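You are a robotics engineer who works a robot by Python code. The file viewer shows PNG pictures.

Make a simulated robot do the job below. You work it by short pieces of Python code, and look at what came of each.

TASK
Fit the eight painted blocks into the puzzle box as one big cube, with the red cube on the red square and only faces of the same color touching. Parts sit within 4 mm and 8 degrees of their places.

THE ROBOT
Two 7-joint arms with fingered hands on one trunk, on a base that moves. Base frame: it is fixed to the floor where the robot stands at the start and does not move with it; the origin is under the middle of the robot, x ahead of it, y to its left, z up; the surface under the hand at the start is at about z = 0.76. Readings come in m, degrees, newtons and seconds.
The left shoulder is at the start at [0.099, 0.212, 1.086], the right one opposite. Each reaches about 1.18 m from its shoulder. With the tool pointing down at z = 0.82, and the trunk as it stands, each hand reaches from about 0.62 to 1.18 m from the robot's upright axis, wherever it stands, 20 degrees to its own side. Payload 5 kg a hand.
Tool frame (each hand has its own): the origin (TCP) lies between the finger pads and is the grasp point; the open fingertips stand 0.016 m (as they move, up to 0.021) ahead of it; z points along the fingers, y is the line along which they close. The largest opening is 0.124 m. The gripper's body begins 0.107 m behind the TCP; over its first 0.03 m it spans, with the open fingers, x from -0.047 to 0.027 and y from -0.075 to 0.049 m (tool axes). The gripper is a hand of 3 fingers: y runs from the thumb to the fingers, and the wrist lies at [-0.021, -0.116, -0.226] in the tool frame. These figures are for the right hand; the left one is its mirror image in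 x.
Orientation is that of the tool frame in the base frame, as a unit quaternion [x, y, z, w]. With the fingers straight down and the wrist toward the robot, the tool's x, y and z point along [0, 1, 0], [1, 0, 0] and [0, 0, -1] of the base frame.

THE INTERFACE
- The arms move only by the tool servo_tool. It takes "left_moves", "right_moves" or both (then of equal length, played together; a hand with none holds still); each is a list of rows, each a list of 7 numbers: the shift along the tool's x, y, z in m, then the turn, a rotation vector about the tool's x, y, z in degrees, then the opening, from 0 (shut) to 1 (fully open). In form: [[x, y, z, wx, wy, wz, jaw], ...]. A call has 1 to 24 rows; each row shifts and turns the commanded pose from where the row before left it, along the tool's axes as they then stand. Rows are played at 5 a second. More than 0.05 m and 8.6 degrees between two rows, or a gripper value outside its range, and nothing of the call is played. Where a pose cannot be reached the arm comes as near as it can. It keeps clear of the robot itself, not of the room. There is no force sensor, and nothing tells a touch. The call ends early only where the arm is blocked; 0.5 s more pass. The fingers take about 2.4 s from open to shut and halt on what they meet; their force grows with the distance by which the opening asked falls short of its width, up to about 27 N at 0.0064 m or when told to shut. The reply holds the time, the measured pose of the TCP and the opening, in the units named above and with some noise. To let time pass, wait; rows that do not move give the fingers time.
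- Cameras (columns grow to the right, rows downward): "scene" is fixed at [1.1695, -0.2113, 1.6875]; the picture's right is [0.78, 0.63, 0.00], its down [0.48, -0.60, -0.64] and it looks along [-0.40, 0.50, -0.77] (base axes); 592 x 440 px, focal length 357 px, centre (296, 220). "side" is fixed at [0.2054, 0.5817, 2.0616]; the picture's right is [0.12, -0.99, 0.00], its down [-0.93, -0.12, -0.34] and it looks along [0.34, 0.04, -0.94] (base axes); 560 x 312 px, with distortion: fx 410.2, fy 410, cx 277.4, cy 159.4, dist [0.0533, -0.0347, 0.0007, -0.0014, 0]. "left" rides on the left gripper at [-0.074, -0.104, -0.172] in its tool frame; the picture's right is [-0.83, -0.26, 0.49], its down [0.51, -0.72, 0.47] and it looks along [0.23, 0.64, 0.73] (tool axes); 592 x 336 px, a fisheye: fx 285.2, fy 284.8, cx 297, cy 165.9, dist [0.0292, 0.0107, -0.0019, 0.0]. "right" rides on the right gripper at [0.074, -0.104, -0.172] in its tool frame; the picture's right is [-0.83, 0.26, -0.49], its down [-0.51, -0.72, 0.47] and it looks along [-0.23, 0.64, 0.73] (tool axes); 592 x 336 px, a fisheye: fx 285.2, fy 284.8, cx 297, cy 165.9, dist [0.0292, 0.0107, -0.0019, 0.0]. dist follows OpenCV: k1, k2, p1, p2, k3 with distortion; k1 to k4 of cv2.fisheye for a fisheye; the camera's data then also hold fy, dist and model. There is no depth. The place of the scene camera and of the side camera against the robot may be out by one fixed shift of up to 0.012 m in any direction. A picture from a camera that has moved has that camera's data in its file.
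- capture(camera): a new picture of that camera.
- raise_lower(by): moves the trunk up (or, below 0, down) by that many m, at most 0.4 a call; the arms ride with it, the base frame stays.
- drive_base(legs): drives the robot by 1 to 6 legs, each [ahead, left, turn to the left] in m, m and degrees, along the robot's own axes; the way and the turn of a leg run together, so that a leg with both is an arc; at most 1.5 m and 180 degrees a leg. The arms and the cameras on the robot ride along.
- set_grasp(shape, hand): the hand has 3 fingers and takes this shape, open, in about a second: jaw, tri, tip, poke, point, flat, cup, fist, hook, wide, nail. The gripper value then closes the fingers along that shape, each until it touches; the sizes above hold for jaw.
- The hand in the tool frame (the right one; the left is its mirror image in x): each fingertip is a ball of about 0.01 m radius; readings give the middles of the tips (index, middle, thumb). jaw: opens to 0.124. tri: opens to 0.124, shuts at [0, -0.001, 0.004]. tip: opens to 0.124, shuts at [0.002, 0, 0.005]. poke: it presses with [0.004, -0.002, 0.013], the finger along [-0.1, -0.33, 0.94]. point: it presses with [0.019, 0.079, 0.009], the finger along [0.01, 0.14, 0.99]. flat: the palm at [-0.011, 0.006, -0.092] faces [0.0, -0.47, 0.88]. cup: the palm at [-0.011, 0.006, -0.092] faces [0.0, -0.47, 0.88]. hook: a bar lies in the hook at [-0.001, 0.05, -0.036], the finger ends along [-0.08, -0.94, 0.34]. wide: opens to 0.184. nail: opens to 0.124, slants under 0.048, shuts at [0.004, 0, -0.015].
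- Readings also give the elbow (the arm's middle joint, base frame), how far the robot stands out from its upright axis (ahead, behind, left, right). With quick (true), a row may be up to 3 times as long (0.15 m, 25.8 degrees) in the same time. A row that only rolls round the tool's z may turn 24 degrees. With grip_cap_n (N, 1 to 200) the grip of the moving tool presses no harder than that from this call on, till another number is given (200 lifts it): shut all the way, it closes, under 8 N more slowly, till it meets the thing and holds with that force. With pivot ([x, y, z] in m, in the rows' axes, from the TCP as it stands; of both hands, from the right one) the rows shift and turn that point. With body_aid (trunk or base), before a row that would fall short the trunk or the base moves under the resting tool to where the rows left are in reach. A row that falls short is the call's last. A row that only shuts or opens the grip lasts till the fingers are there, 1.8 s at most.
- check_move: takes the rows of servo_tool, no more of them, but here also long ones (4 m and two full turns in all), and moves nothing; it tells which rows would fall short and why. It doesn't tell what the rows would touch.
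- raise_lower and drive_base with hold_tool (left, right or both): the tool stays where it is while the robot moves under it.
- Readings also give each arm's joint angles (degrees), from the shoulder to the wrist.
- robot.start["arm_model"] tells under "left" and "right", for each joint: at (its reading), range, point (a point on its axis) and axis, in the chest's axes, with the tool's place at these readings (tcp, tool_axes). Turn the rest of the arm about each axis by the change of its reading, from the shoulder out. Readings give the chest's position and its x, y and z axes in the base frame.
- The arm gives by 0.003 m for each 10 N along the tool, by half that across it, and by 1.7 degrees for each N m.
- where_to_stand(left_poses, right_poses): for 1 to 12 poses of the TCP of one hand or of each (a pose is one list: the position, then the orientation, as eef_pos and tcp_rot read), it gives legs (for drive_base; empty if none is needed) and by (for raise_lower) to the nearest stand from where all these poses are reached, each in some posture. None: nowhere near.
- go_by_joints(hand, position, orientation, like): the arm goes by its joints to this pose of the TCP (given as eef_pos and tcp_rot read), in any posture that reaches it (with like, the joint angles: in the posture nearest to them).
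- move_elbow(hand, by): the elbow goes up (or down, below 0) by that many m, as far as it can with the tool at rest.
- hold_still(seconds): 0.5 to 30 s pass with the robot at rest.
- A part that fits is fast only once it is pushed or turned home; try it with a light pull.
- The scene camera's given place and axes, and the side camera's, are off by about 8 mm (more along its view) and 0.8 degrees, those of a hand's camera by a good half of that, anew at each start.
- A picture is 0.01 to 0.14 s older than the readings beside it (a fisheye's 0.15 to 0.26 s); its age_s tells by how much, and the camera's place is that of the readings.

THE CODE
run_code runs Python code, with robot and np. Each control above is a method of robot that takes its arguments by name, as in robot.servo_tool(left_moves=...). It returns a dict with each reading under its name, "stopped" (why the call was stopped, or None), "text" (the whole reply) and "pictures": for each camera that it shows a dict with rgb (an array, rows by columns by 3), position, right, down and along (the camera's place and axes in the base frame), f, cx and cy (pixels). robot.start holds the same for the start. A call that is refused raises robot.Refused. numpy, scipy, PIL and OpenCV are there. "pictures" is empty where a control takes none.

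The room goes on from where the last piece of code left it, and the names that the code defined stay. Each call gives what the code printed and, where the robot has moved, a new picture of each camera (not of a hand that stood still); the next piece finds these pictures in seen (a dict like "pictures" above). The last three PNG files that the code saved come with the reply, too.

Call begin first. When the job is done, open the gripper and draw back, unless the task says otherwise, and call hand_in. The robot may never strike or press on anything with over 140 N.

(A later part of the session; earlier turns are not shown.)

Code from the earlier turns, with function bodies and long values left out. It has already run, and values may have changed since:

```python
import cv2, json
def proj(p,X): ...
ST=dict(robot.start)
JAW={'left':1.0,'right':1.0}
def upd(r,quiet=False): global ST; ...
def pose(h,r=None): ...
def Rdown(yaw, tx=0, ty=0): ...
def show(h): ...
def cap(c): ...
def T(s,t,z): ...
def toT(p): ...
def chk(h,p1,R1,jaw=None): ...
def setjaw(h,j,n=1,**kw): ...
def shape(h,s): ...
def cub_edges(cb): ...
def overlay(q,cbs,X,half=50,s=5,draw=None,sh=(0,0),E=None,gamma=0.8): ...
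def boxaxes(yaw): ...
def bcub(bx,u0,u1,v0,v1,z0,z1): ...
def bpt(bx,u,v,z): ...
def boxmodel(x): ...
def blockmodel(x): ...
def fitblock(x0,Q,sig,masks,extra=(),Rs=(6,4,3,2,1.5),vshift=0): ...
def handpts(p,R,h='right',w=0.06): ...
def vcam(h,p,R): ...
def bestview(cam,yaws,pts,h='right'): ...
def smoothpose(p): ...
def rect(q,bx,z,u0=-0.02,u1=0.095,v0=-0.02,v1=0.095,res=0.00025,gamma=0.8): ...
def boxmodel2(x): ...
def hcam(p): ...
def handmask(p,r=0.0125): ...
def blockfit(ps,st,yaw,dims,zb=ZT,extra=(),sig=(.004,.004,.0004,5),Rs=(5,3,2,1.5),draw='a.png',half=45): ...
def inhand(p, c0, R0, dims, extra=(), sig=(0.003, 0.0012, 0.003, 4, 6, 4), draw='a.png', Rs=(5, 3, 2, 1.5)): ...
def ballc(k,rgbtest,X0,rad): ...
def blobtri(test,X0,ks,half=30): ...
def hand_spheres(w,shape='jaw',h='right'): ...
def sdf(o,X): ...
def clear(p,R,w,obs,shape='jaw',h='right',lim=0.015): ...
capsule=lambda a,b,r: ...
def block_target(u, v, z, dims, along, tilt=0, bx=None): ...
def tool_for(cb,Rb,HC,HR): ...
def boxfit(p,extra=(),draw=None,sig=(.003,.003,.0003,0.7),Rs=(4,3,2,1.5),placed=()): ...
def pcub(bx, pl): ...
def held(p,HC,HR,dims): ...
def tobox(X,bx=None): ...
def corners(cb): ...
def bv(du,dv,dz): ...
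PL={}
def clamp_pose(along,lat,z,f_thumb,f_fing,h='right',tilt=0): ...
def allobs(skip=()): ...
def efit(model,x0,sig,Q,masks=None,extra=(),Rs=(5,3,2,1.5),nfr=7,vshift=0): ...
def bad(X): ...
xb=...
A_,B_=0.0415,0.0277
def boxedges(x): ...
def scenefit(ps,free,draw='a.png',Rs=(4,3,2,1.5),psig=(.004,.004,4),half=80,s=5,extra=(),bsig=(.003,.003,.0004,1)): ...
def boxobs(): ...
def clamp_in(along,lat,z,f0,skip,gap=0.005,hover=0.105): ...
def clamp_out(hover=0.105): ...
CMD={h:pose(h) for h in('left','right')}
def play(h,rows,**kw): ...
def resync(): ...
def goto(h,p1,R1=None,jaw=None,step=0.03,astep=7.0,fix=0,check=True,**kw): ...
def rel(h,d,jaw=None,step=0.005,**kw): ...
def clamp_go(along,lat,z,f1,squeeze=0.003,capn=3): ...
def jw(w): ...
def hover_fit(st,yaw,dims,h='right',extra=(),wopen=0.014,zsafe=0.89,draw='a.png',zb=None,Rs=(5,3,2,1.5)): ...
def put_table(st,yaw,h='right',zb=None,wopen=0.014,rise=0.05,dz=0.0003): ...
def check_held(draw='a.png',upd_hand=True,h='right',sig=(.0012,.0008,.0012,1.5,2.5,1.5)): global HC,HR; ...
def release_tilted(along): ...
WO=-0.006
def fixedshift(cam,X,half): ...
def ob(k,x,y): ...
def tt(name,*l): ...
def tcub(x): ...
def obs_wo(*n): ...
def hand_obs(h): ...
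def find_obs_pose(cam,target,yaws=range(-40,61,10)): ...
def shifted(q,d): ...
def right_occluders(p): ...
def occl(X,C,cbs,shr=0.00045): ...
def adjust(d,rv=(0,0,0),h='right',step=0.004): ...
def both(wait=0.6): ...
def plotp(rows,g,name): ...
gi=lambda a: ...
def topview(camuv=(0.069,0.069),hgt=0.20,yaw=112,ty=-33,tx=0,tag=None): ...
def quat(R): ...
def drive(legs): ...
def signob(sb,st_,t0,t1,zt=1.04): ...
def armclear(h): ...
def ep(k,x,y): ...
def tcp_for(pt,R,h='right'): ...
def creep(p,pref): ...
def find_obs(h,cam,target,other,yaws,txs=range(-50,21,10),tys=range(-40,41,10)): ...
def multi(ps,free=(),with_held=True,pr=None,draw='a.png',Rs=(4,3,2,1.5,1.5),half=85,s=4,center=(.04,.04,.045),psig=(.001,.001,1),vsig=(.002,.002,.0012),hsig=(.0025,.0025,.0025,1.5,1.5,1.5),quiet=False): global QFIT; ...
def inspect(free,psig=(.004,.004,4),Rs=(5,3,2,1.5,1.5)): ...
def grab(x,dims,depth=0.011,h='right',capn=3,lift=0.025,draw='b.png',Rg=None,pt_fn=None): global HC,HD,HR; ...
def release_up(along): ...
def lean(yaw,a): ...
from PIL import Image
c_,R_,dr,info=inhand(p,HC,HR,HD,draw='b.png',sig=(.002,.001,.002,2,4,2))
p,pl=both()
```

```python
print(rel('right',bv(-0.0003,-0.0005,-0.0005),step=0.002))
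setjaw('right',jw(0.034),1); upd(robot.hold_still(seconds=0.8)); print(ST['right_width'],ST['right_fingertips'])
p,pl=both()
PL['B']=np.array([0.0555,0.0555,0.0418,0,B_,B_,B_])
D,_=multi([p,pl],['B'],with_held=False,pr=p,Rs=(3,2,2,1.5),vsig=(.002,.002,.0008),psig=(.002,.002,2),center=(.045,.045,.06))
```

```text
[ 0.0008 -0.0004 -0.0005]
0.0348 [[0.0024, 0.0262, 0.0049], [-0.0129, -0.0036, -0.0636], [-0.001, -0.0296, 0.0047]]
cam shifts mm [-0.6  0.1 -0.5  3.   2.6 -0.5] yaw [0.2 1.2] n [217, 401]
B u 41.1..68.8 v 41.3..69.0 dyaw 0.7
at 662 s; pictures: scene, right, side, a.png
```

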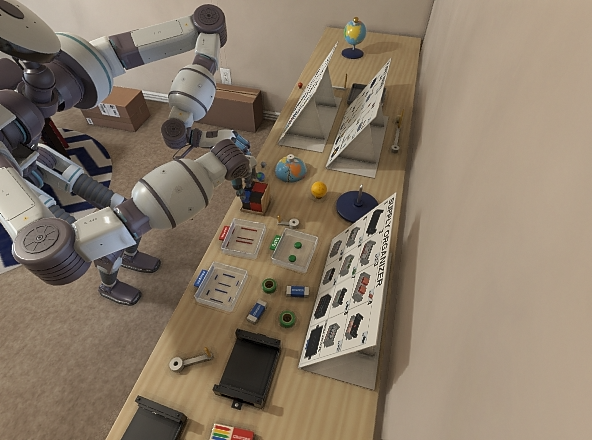

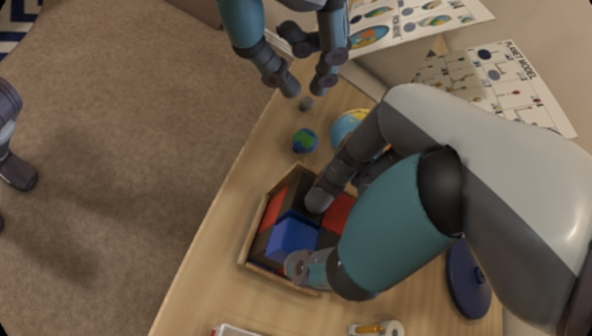

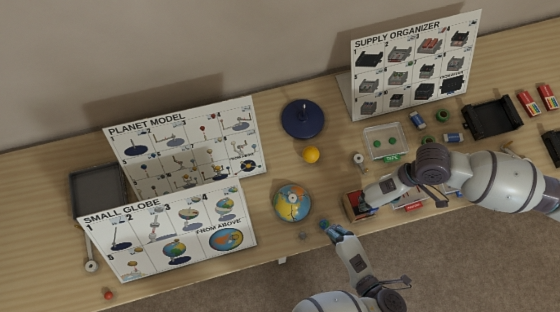

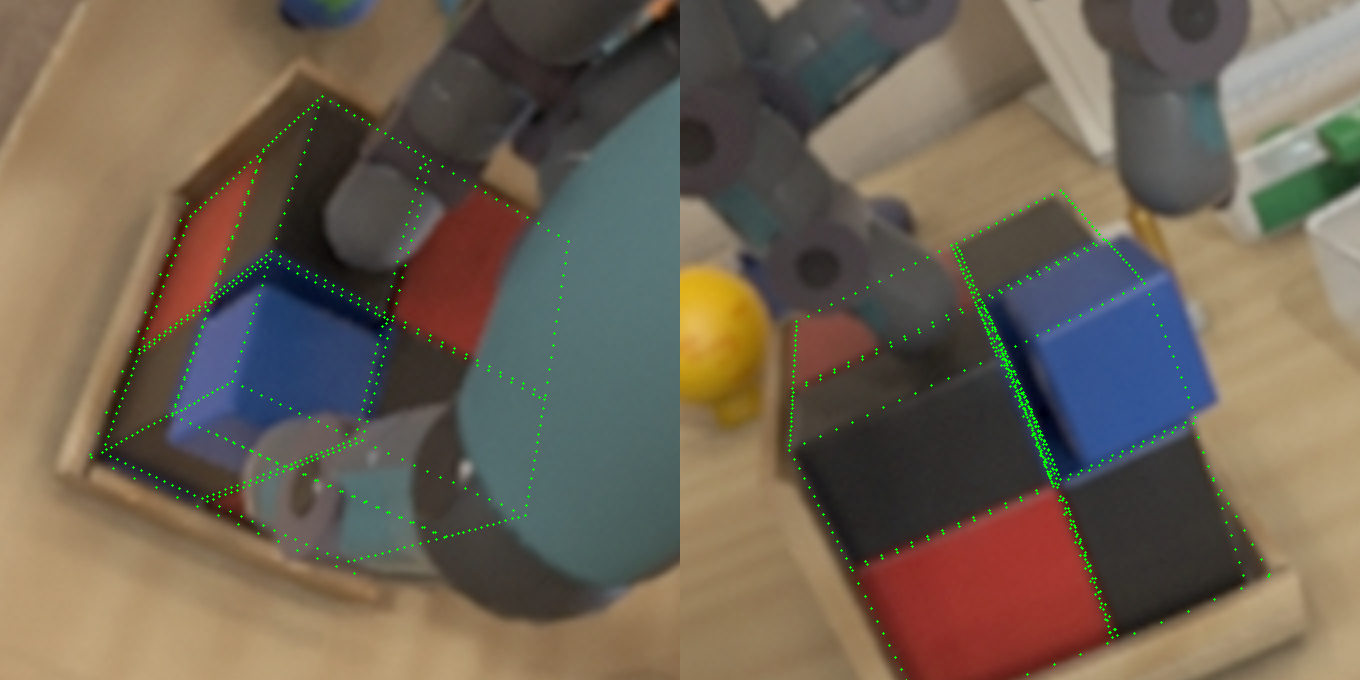

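```python
print(rel('right',bv(0,0,0.012),step=0.004))
print(rel('right',bv(0,0,0.03),step=0.012))
p,pl=both()
PL['B']=np.array([0.0605,0.0545,0.0418,0,B_,B_,B_])
D,_=multi([p,pl],['B'],with_held=False,pr=p,Rs=(4,3,2,2,1.5),vsig=(.002,.002,.0008),psig=(.002,.002,3),center=(.045,.045,.06))
```

```text
[0.0016 0.0009 0.0108]
[-0.0017 -0.0014  0.0308]
cam shifts mm [-0.7  1.4 -0.8  3.3  2.7 -0.6] yaw [-0.   0.8] n [298, 440]
B u 45.5..73.2 v 40.9..68.6 dyaw 2.8
at 665 s; pictures: scene, right, side, a.png
```

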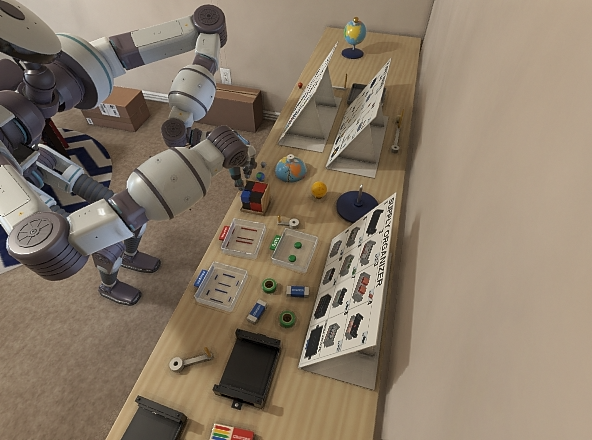

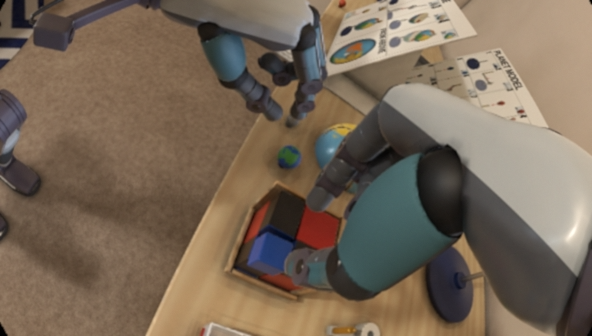

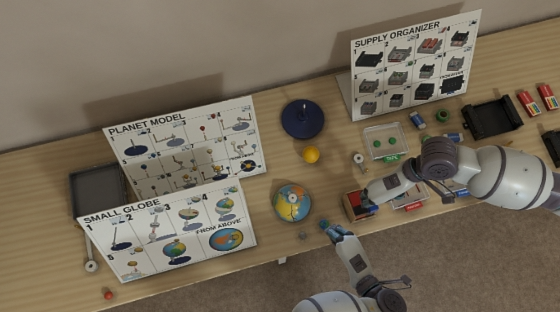

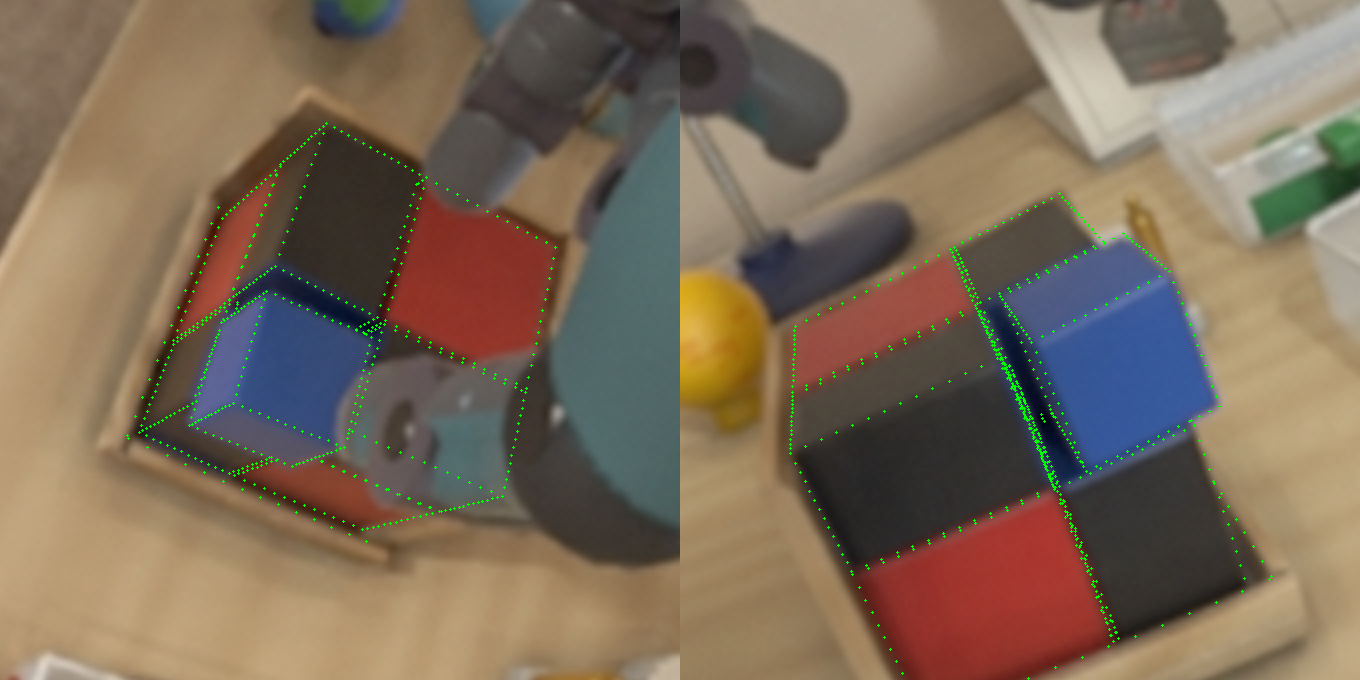

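```python
PL['B']=D['B']; print(WO)
pp,R,j=clamp_pose('u',0.0548,0.057,0.0732+0.005,WO-0.005)
print(j,clear(pp,R,j*0.124,allobs(),lim=0.03))
Xl,Rl=hand_obs('left'); 
for dz in (0,0.02,0.05):
  for w in (j*0.124,0.124):
    C,Rr,N=hand_spheres(w,'jaw'); print(dz,round(w,3),'to left',(np.linalg.norm((pp+[0,0,dz]+R.apply(C))[:,None]-Xl[None],axis=2)-Rr[:,None]-Rl[None]).min())
print(tobox(pose('right')[0]))
```

```text
-0.006
0.7112903225806452 {'Lwall': (3.7, 'index'), 'R': (14.3, 'middle'), 'RBa': (18.9, 'thumb'), 'RBb': (14.2, 'index'), 'BBs': (15.0, 'thumb'), 'RBt': (9.4, 'middle'), 'BBa': (13.9, 'thumb'), 'BBb': (9.4, 'index'), 'B': (4.2, 'thumb')}
0 0.088 to left 0.040916987870597735
0 0.124 to left 0.03400030441232302
0.02 0.088 to left 0.039873113696485454
0.02 0.124 to left 0.033331974260271915
0.05 0.088 to left 0.04068986488300652
0.05 0.124 to left 0.03397986241785135
[0.0557 0.0543 0.1265]
at 665 s; pictures: none, as the robot has not moved
```

```python
shape('right','jaw')
clamp_in('u',0.0548,0.057,0.0732,[])
p,pl=both()
print('tips',[(tobox(p['tcp']+p['R'].apply(t))*1000).round(1).tolist() for t in p['tips']],ST['right_width'])
D,_=multi([p,pl],['B'],with_held=False,pr=p,Rs=(3,2,2,1.5),vsig=(.002,.002,.0008),psig=(.001,.001,1),center=(.045,.045,.06))
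```

```text
clear {'Lwall': (3.7, 'index'), 'R': (14.3, 'middle'), 'RBb': (14.2, 'index'), 'BBs': (15.0, 'thumb'), 'RBt': (9.4, 'middle'), 'BBa': (13.9, 'thumb'), 'BBb': (9.4, 'index'), 'B': (4.2, 'thumb')}
[-0.0006  0.0006  0.0004] [-0.0002  0.001  -0.002 ]
tips [[-23.2, 63.5, 54.0], [-22.7, 37.2, 54.2], [86.4, 55.1, 55.1]] 0.0901
cam shifts mm [-0.8  1.5 -0.6  3.   2.6 -0.5] yaw [0.2 0.7] n [233, 427]
B u 45.5..73.2 v 41.0..68.7 dyaw 2.5
at 669 s; pictures: scene, right, side, a.png
```

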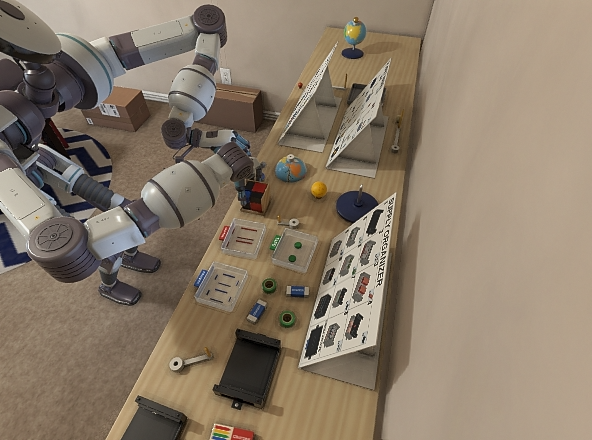

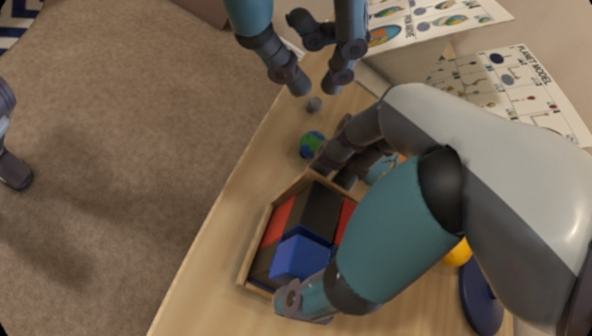

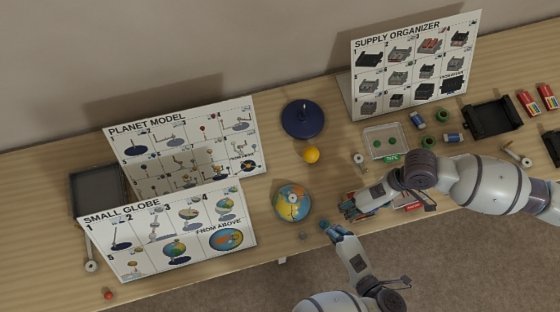

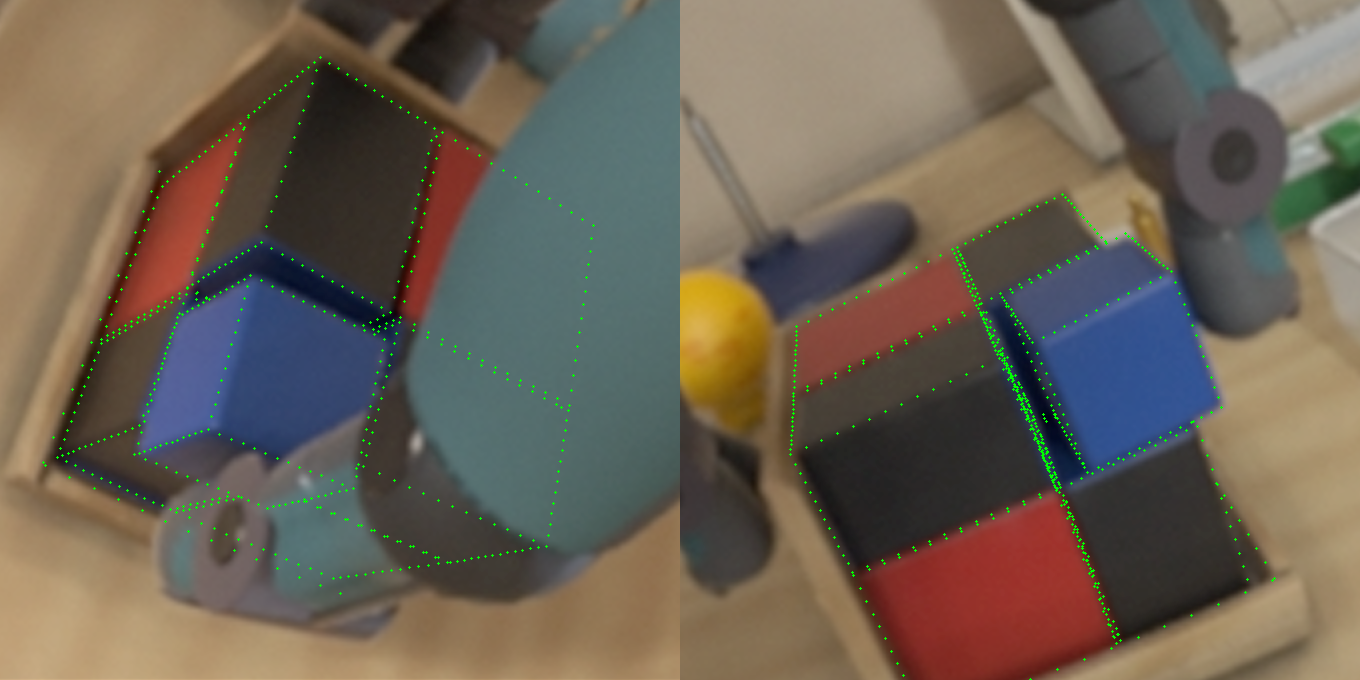

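```python
j0=JAW['right']
play('right',[[0,0,0,0,0,0,j0-k*0.0033/0.124] for k in (1,2,3,4,4)],grip_cap_n=3)
p,pl=both()
print('tips',[(tobox(p['tcp']+p['R'].apply(t))*1000).round(1).tolist() for t in p['tips']],ST['right_width'])
PL['B']=np.array([0.0562,0.0548,0.0418,1,B_,B_,B_])
D,_=multi([p,pl],['B'],with_held=False,pr=p,Rs=(4,3,2,2,1.5),vsig=(.002,.002,.0008),psig=(.002,.001,2),center=(.045,.045,.06))
```

```text
tips [[-16.4, 63.9, 53.4], [-16.9, 41.3, 53.5], [78.8, 56.2, 54.5]] 0.0765
cam shifts mm [ 0.4  2.  -0.6  4.2  3.  -1.1] yaw [-0.3  0.7] n [215, 354]
B u 39.9..67.6 v 40.9..68.6 dyaw -0.3
at 672 s; pictures: scene, right, side, a.png
```

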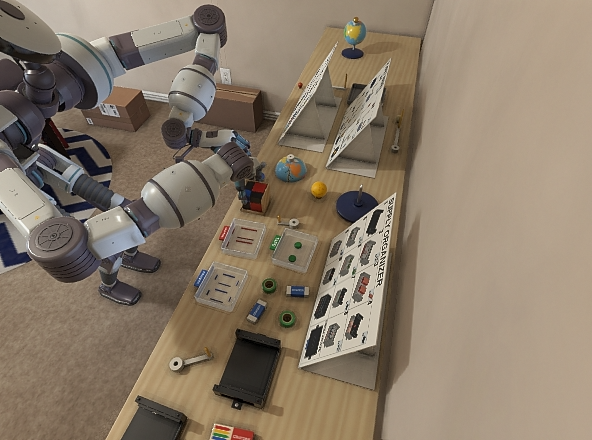

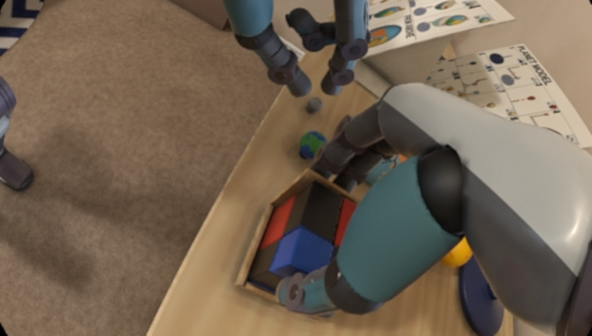

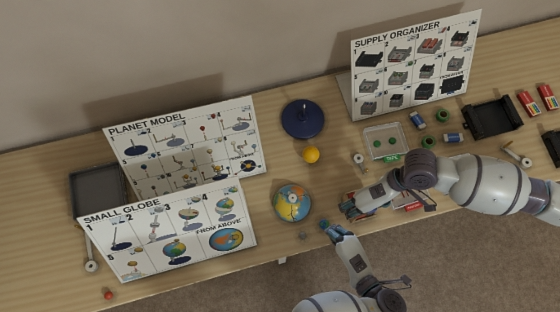

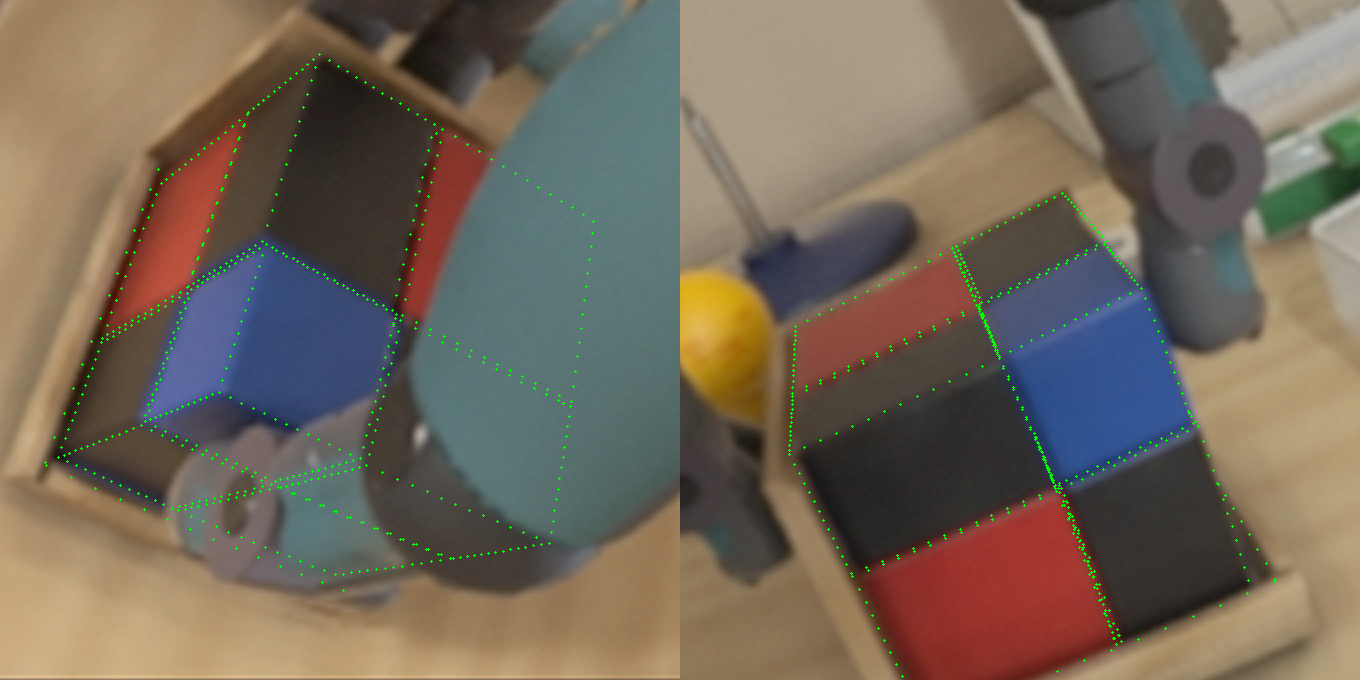

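```python
PL['B']=np.array([0.0542,0.0548,0.0418,0,B_,B_,B_])
clamp_out(hover=0.125)
p,pl=both()
D,_=multi([p,pl],list(PL),with_held=False,pr=p,Rs=(3,2,2,1.5),vsig=(.002,.002,.0008),psig=(.001,.001,1.5),center=(.04,.04,.045))
```

```text
cam shifts mm [ 0.5  1.6 -1.   3.3  3.  -0.3] yaw [-0.6  0.4] n [321, 369]
R u -1.4..40.1 v -1.3..40.2 dyaw 0.2
RBa u 39.6..67.3 v -2.0..39.5 dyaw -0.0
RBb u -1.2..40.3 v 41.0..68.7 dyaw 0.3
BBs u 39.8..67.5 v 41.0..68.7 dyaw 0.7
RBt u -1.7..39.8 v -1.5..40.0 dyaw -1.0
BBa u 39.7..67.4 v -1.0..40.5 dyaw -1.1
BBb u -1.6..39.9 v 41.1..68.8 dyaw 0.8
B u 39.7..67.4 v 40.6..68.3 dyaw -0.4
at 675 s; pictures: scene, right, side, a.png
```

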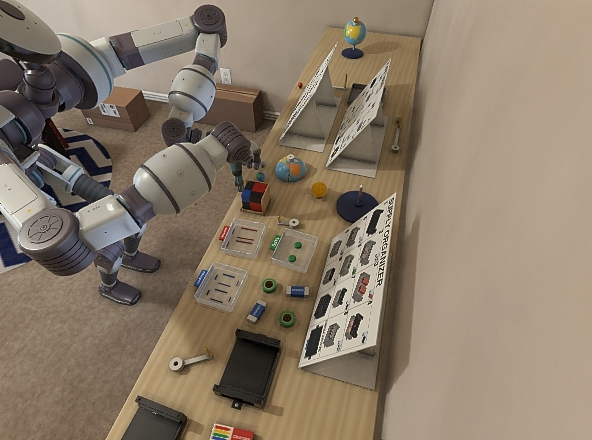

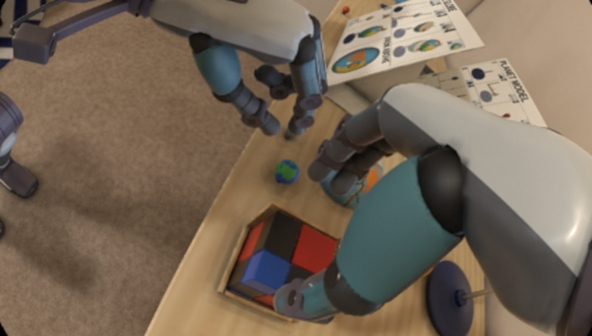

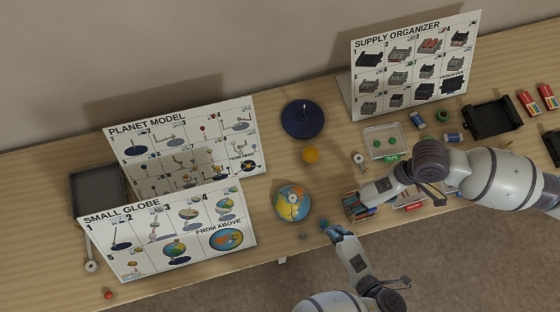

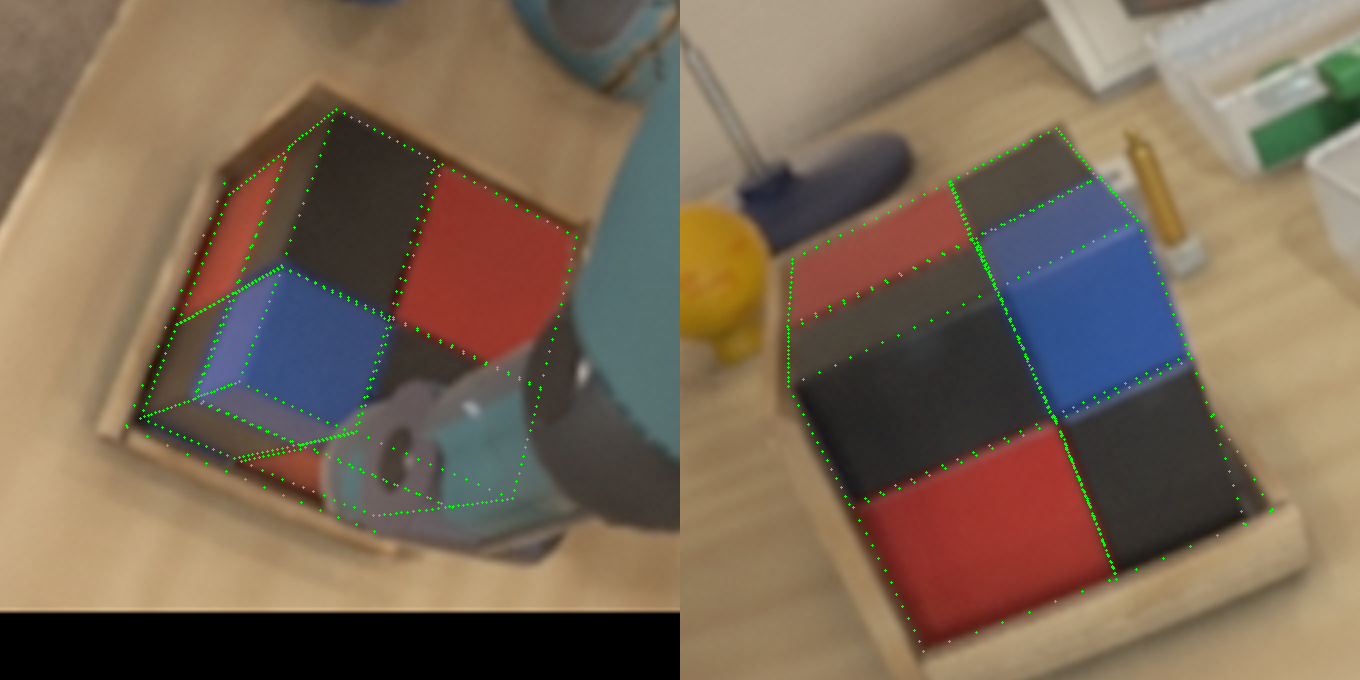

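```python
q,_=CMD['right']; goto('right',[q[0],q[1],xb[2]+0.15]); shape('right','tip')
pv=topview(tag='final_top')
q=hcam(pv)
ims=[rect(q,xb,z,res=0.0002) for z in (0.007,0.0697)]
def grid(im,u0=-0.02,res=0.0002):
    im=im.copy()
    for m in (-0.0015,0.042,0.0703,0.0723):
        k=int(round((m-u0)/res)); im[k,::8]=(0,255,0); im[::8,k]=(0,255,0)
    return im
Image.fromarray(np.hstack([grid(i) for i in ims])).save('a.png')
```

```text
[0.7584 0.2148 0.8687] {} [[-39.0, 217.0], [75.0, 79.0], [108.0, 323.0]]
to left hand 0.09839912544221506
at 681 s; pictures: scene, right, side, a.png
```

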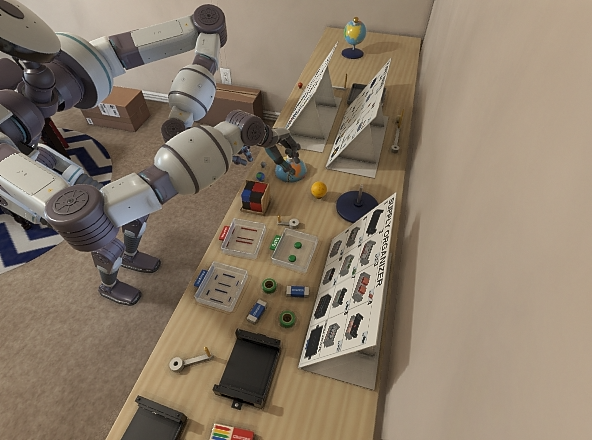

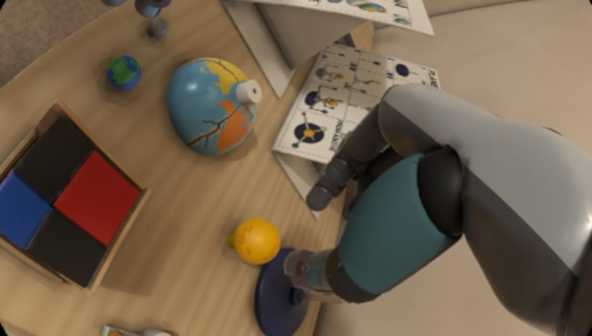

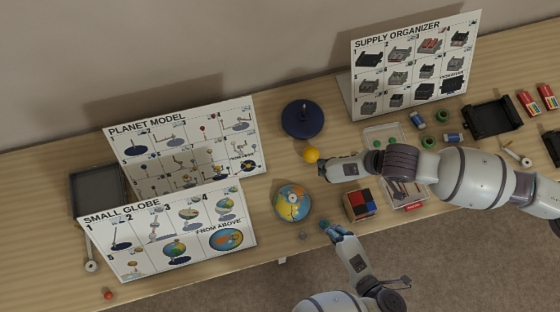

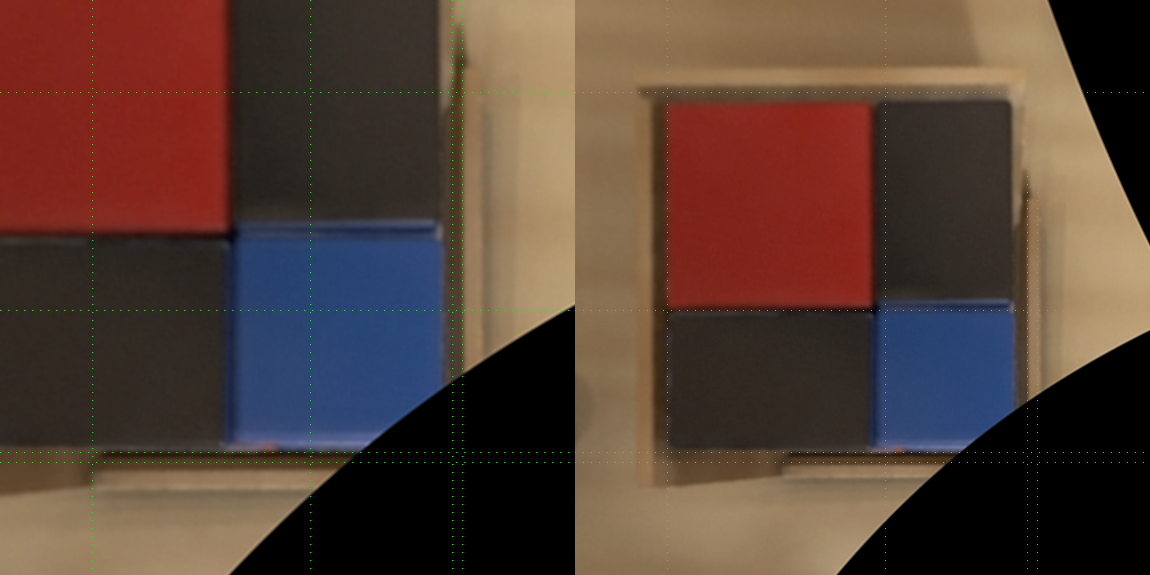

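```python
res=[]
for yaw in (70,85,100,112,125):
  for tx in (-25,-15,0,15,25):
    for ty in (-35,-20,-10,0,10):
      for hgt in (0.20,0.23):
        cam=bpt(xb,0.070,0.070,hgt); R=Rdown(yaw,tx,ty); pp=cam-R.apply([0.0735,-0.1045,-0.168])
        uv=proj(vcam('right',pp,R),[bpt(xb,.08,.08,0),bpt(xb,-0.008,.08,.07),bpt(xb,.08,-0.008,.07),bpt(xb,-.008,-.008,.07)])
        if uv[:,0].min()<15 or uv[:,0].max()>290 or uv[:,1].min()<10 or uv[:,1].max()>326: continue
        cl=clear(pp,R,0.035,allobs(),'tip',lim=0.05)
        m=min([v[0] for v in cl.values()]+[50])
        if m<18: continue
        t=chk('right',pp,R,0.3)
        res.append((yaw,tx,ty,hgt,m,t[:9],uv.round(0).tolist()))
for r in res: print(r)
```

```text
(70, 0, -20, 0.2, 20.3, 'every row', [[33.0, 280.0], [18.0, 82.0], [206.0, 251.0], [179.0, 97.0]])
(70, 0, -20, 0.23, 49.8, 'every row', [[34.0, 277.0], [18.0, 111.0], [181.0, 253.0], [159.0, 118.0]])
(70, 0, -10, 0.23, 32.5, 'every row', [[82.0, 308.0], [53.0, 151.0], [226.0, 274.0], [191.0, 144.0]])
(70, 15, -20, 0.23, 22.0, 'every row', [[79.0, 208.0], [73.0, 51.0], [222.0, 197.0], [213.0, 63.0]])
(85, 0, -20, 0.2, 32.5, 'every row', [[29.0, 275.0], [60.0, 85.0], [207.0, 290.0], [209.0, 135.0]])
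(85, 0, -20, 0.23, 50, 'every row', [[30.0, 273.0], [54.0, 112.0], [182.0, 287.0], [186.0, 151.0]])
(85, 0, -10, 0.2, 22.5, 'every row', [[77.0, 307.0], [90.0, 123.0], [254.0, 308.0], [242.0, 155.0]])
(85, 0, -10, 0.23, 33.4, 'every row', [[78.0, 304.0], [88.0, 149.0], [228.0, 307.0], [221.0, 173.0]])
(85, 15, -20, 0.23, 35.3, 'every row', [[76.0, 204.0], [108.0, 53.0], [218.0, 229.0], [237.0, 97.0]])
(85, 15, -10, 0.23, 20.6, 'every row', [[118.0, 235.0], [134.0, 87.0], [261.0, 247.0], [266.0, 115.0]])
(100, 0, -20, 0.23, 50, 'every row', [[28.0, 268.0], [87.0, 122.0], [175.0, 320.0], [206.0, 188.0]])
(100, 15, -20, 0.2, 24.3, 'every row', [[71.0, 201.0], [153.0, 41.0], [230.0, 272.0], [281.0, 128.0]])
(100, 15, -20, 0.23, 43.5, 'every row', [[73.0, 200.0], [141.0, 64.0], [208.0, 260.0], [254.0, 136.0]])
(100, 25, -20, 0.23, 32.4, 'every row', [[106.0, 157.0], [178.0, 27.0], [233.0, 224.0], [289.0, 104.0]])
(112, 15, -20, 0.2, 28.9, 'every row', [[70.0, 197.0], [180.0, 58.0], [215.0, 298.0], [289.0, 165.0]])
(112, 15, -20, 0.23, 40.3, 'every row', [[72.0, 196.0], [164.0, 78.0], [194.0, 283.0], [262.0, 168.0]])
(125, 15, -20, 0.23, 30.4, 'every row', [[72.0, 191.0], [185.0, 97.0], [174.0, 304.0], [263.0, 204.0]])
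(125, 25, -35, 0.2, 50, 'every row', [[53.0, 95.0], [214.0, 14.0], [145.0, 251.0], [268.0, 158.0]])
(125, 25, -35, 0.23, 50, 'every row', [[55.0, 95.0], [191.0, 25.0], [132.0, 228.0], [241.0, 149.0]])
at 681 s; pictures: scene, side
```

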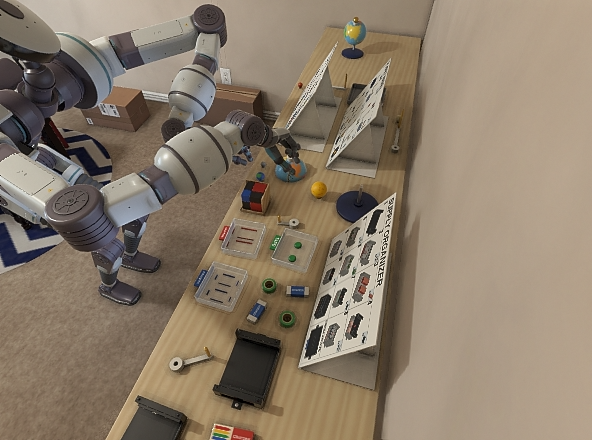

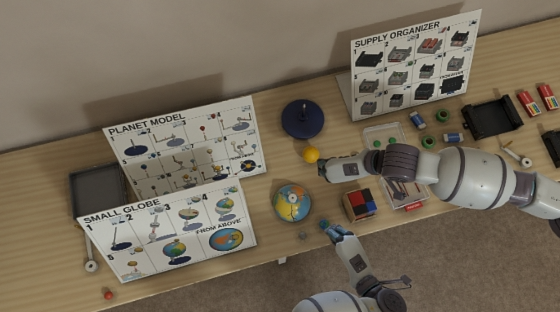

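```python
pv=topview(camuv=(0.070,0.070),hgt=0.23,yaw=100,tx=15,ty=-20,tag='final_top2')
q=hcam(pv); print(tobox(q['position']))
ims=[rect(q,xb,z,u0=-0.015,u1=0.09,v0=-0.015,v1=0.09,res=0.00015) for z in (0.007,0.0697)]
Image.fromarray(np.hstack([grid(i,-0.015,0.00015) for i in ims])).save('a.png')
```

```text
[0.7419 0.1481 0.8443] {'pin': (44.9, 'thumb'), 'Fwall': (43.5, 'thumb'), 'BBa': (49.3, 'thumb')} [[73.0, 200.0], [134.0, 74.0], [196.0, 257.0]]
to left hand 0.11731717260554851
[0.068  0.0732 0.2218]
at 685 s; pictures: scene, right, side, a.png
```

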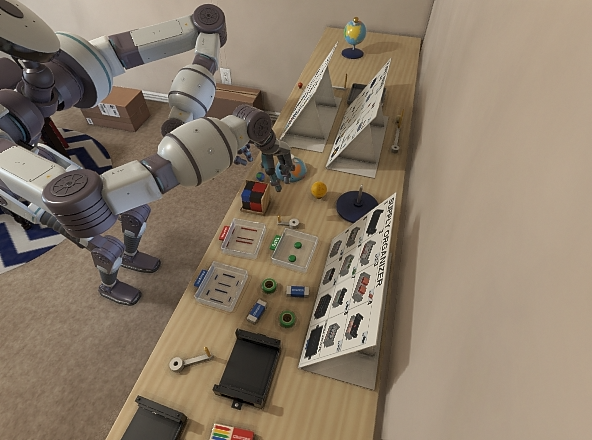

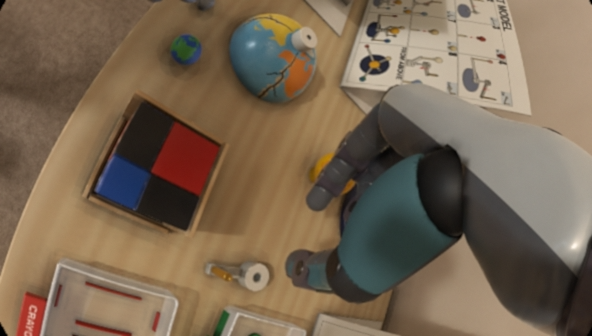

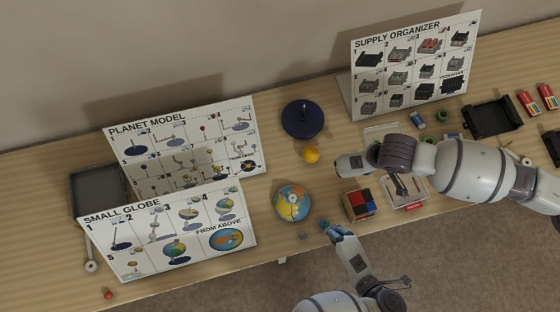

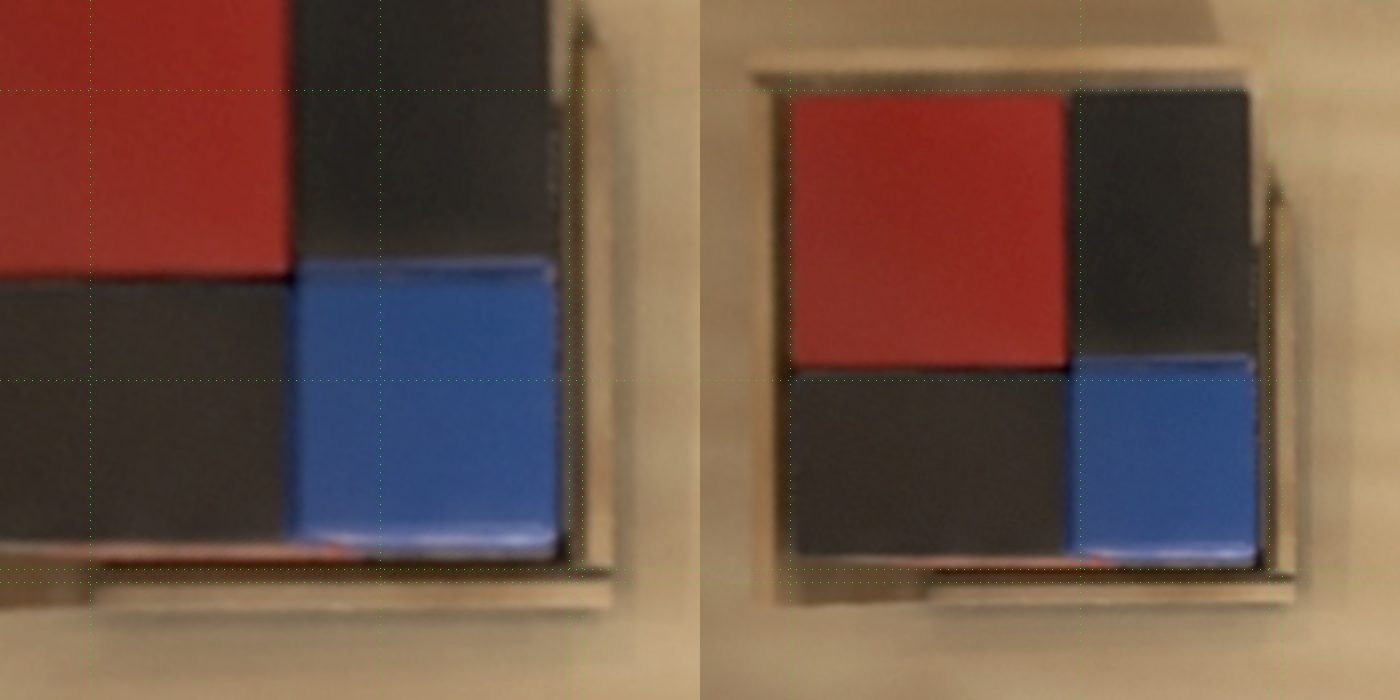

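```python
q,_=CMD['right']; goto('right',[q[0],q[1],0.95])
goto('right',T(0.58,-0.08,0.98),Rdown(60)); print(armclear('right'))
goto('right',T(0.52,-0.22,1.03),Rdown(30,-10)); print(armclear('right'))
shape('right','jaw'); show('right')
print(toT(CMD['left'][0]))
for pt,R in [(T(0.58,0.30,0.94),Rdown(35,-30)),(T(0.58,0.38,1.08),Rdown(22,-10)),(T(0.54,0.42,1.12),Rdown(22,-10))]:
    print(chk('left',pt,R,0.1)[:80],clear(pt,R,0.02,allobs(),'tip','left',lim=0.06))
```

```text
({}, array([ 0.236, -0.518,  1.128]))
({}, array([ 0.092, -0.585,  1.118]))
right [ 0.5639 -0.008   1.03  ] y [0.853 0.493 0.17 ] z [ 0.149  0.082 -0.985] w 0.1109 q [137.8, 79.3, -80.9, 130.7, 71.7, -71.0, 47.5] elb [0.3073, -0.5088, 1.1168]
[0.5674 0.2668 0.8552]
every row is in reach
left fingertips at the last pose, as now bent (base frame) {}
every row is in reach
left fingertips at the last pose, as now bent (base frame) {}
every row is in reach
left fingertips at the last pose, as now bent (base frame) {}
at 691 s; pictures: scene, right, side
```

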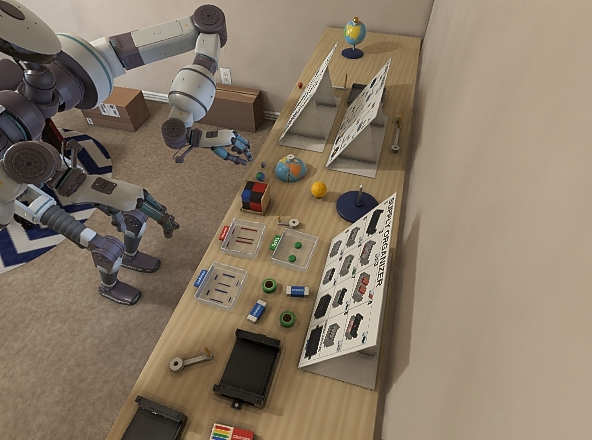

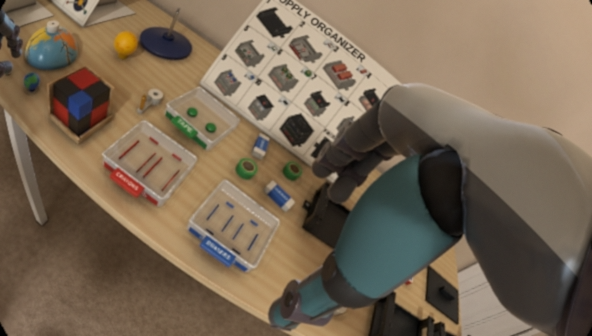

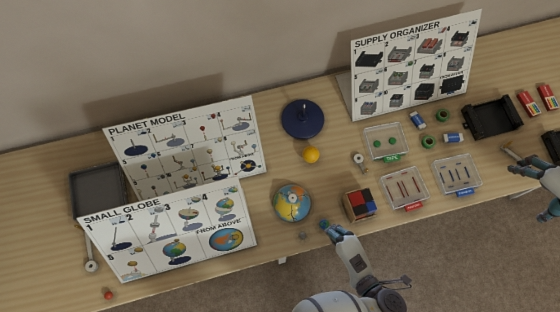

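```python
for pt,R in [(T(0.58,0.30,0.94),Rdown(35,-30)),(T(0.58,0.38,1.08),Rdown(22,-10)),(T(0.53,0.40,1.10),Rdown(22,-10))]:
    goto('left',pt,R); print(armclear('left'))
shape('left','jaw'); upd(robot.hold_still(seconds=2)); show('left')
s0=robot.start['pictures']; 
for cam,f in (('scene','a.png'),('side','b.png')):
    a=s0[cam]['rgb']; b=cap(cam)['rgb']
    d=np.clip(np.abs(cv2.GaussianBlur(a,(3,3),0).astype(int)-cv2.GaussianBlur(b,(3,3),0).astype(int))*3,0,255).astype(np.uint8)
    if cam=='scene':
        sl=(slice(0,440),slice(90,450)); im=np.hstack([a[sl],b[sl],d[sl]]); im=cv2.resize(im,None,fx=1.7,fy=1.7,interpolation=cv2.INTER_CUBIC)
    else:
        im=np.vstack([a,b,d]); im=cv2.resize(im,None,fx=1.6,fy=1.6,interpolation=cv2.INTER_CUBIC)
    Image.fromarray(im).save(f)
```

```text
({}, array([0.24 , 0.678, 1.198]))
({}, array([0.129, 0.728, 1.227]))
({}, array([0.091, 0.748, 1.208]))
left [0.3403 0.5667 1.1008] y [0.912 0.372 0.173] z [ 0.161  0.065 -0.985] w 0.1231 q [-6.7, 107.9, 67.9, 126.7, 76.7, -72.3, 56.3] elb [-0.1941, 0.7244, 1.2053]
at 700 s; pictures: scene, right, left, side, a.png, b.png
```

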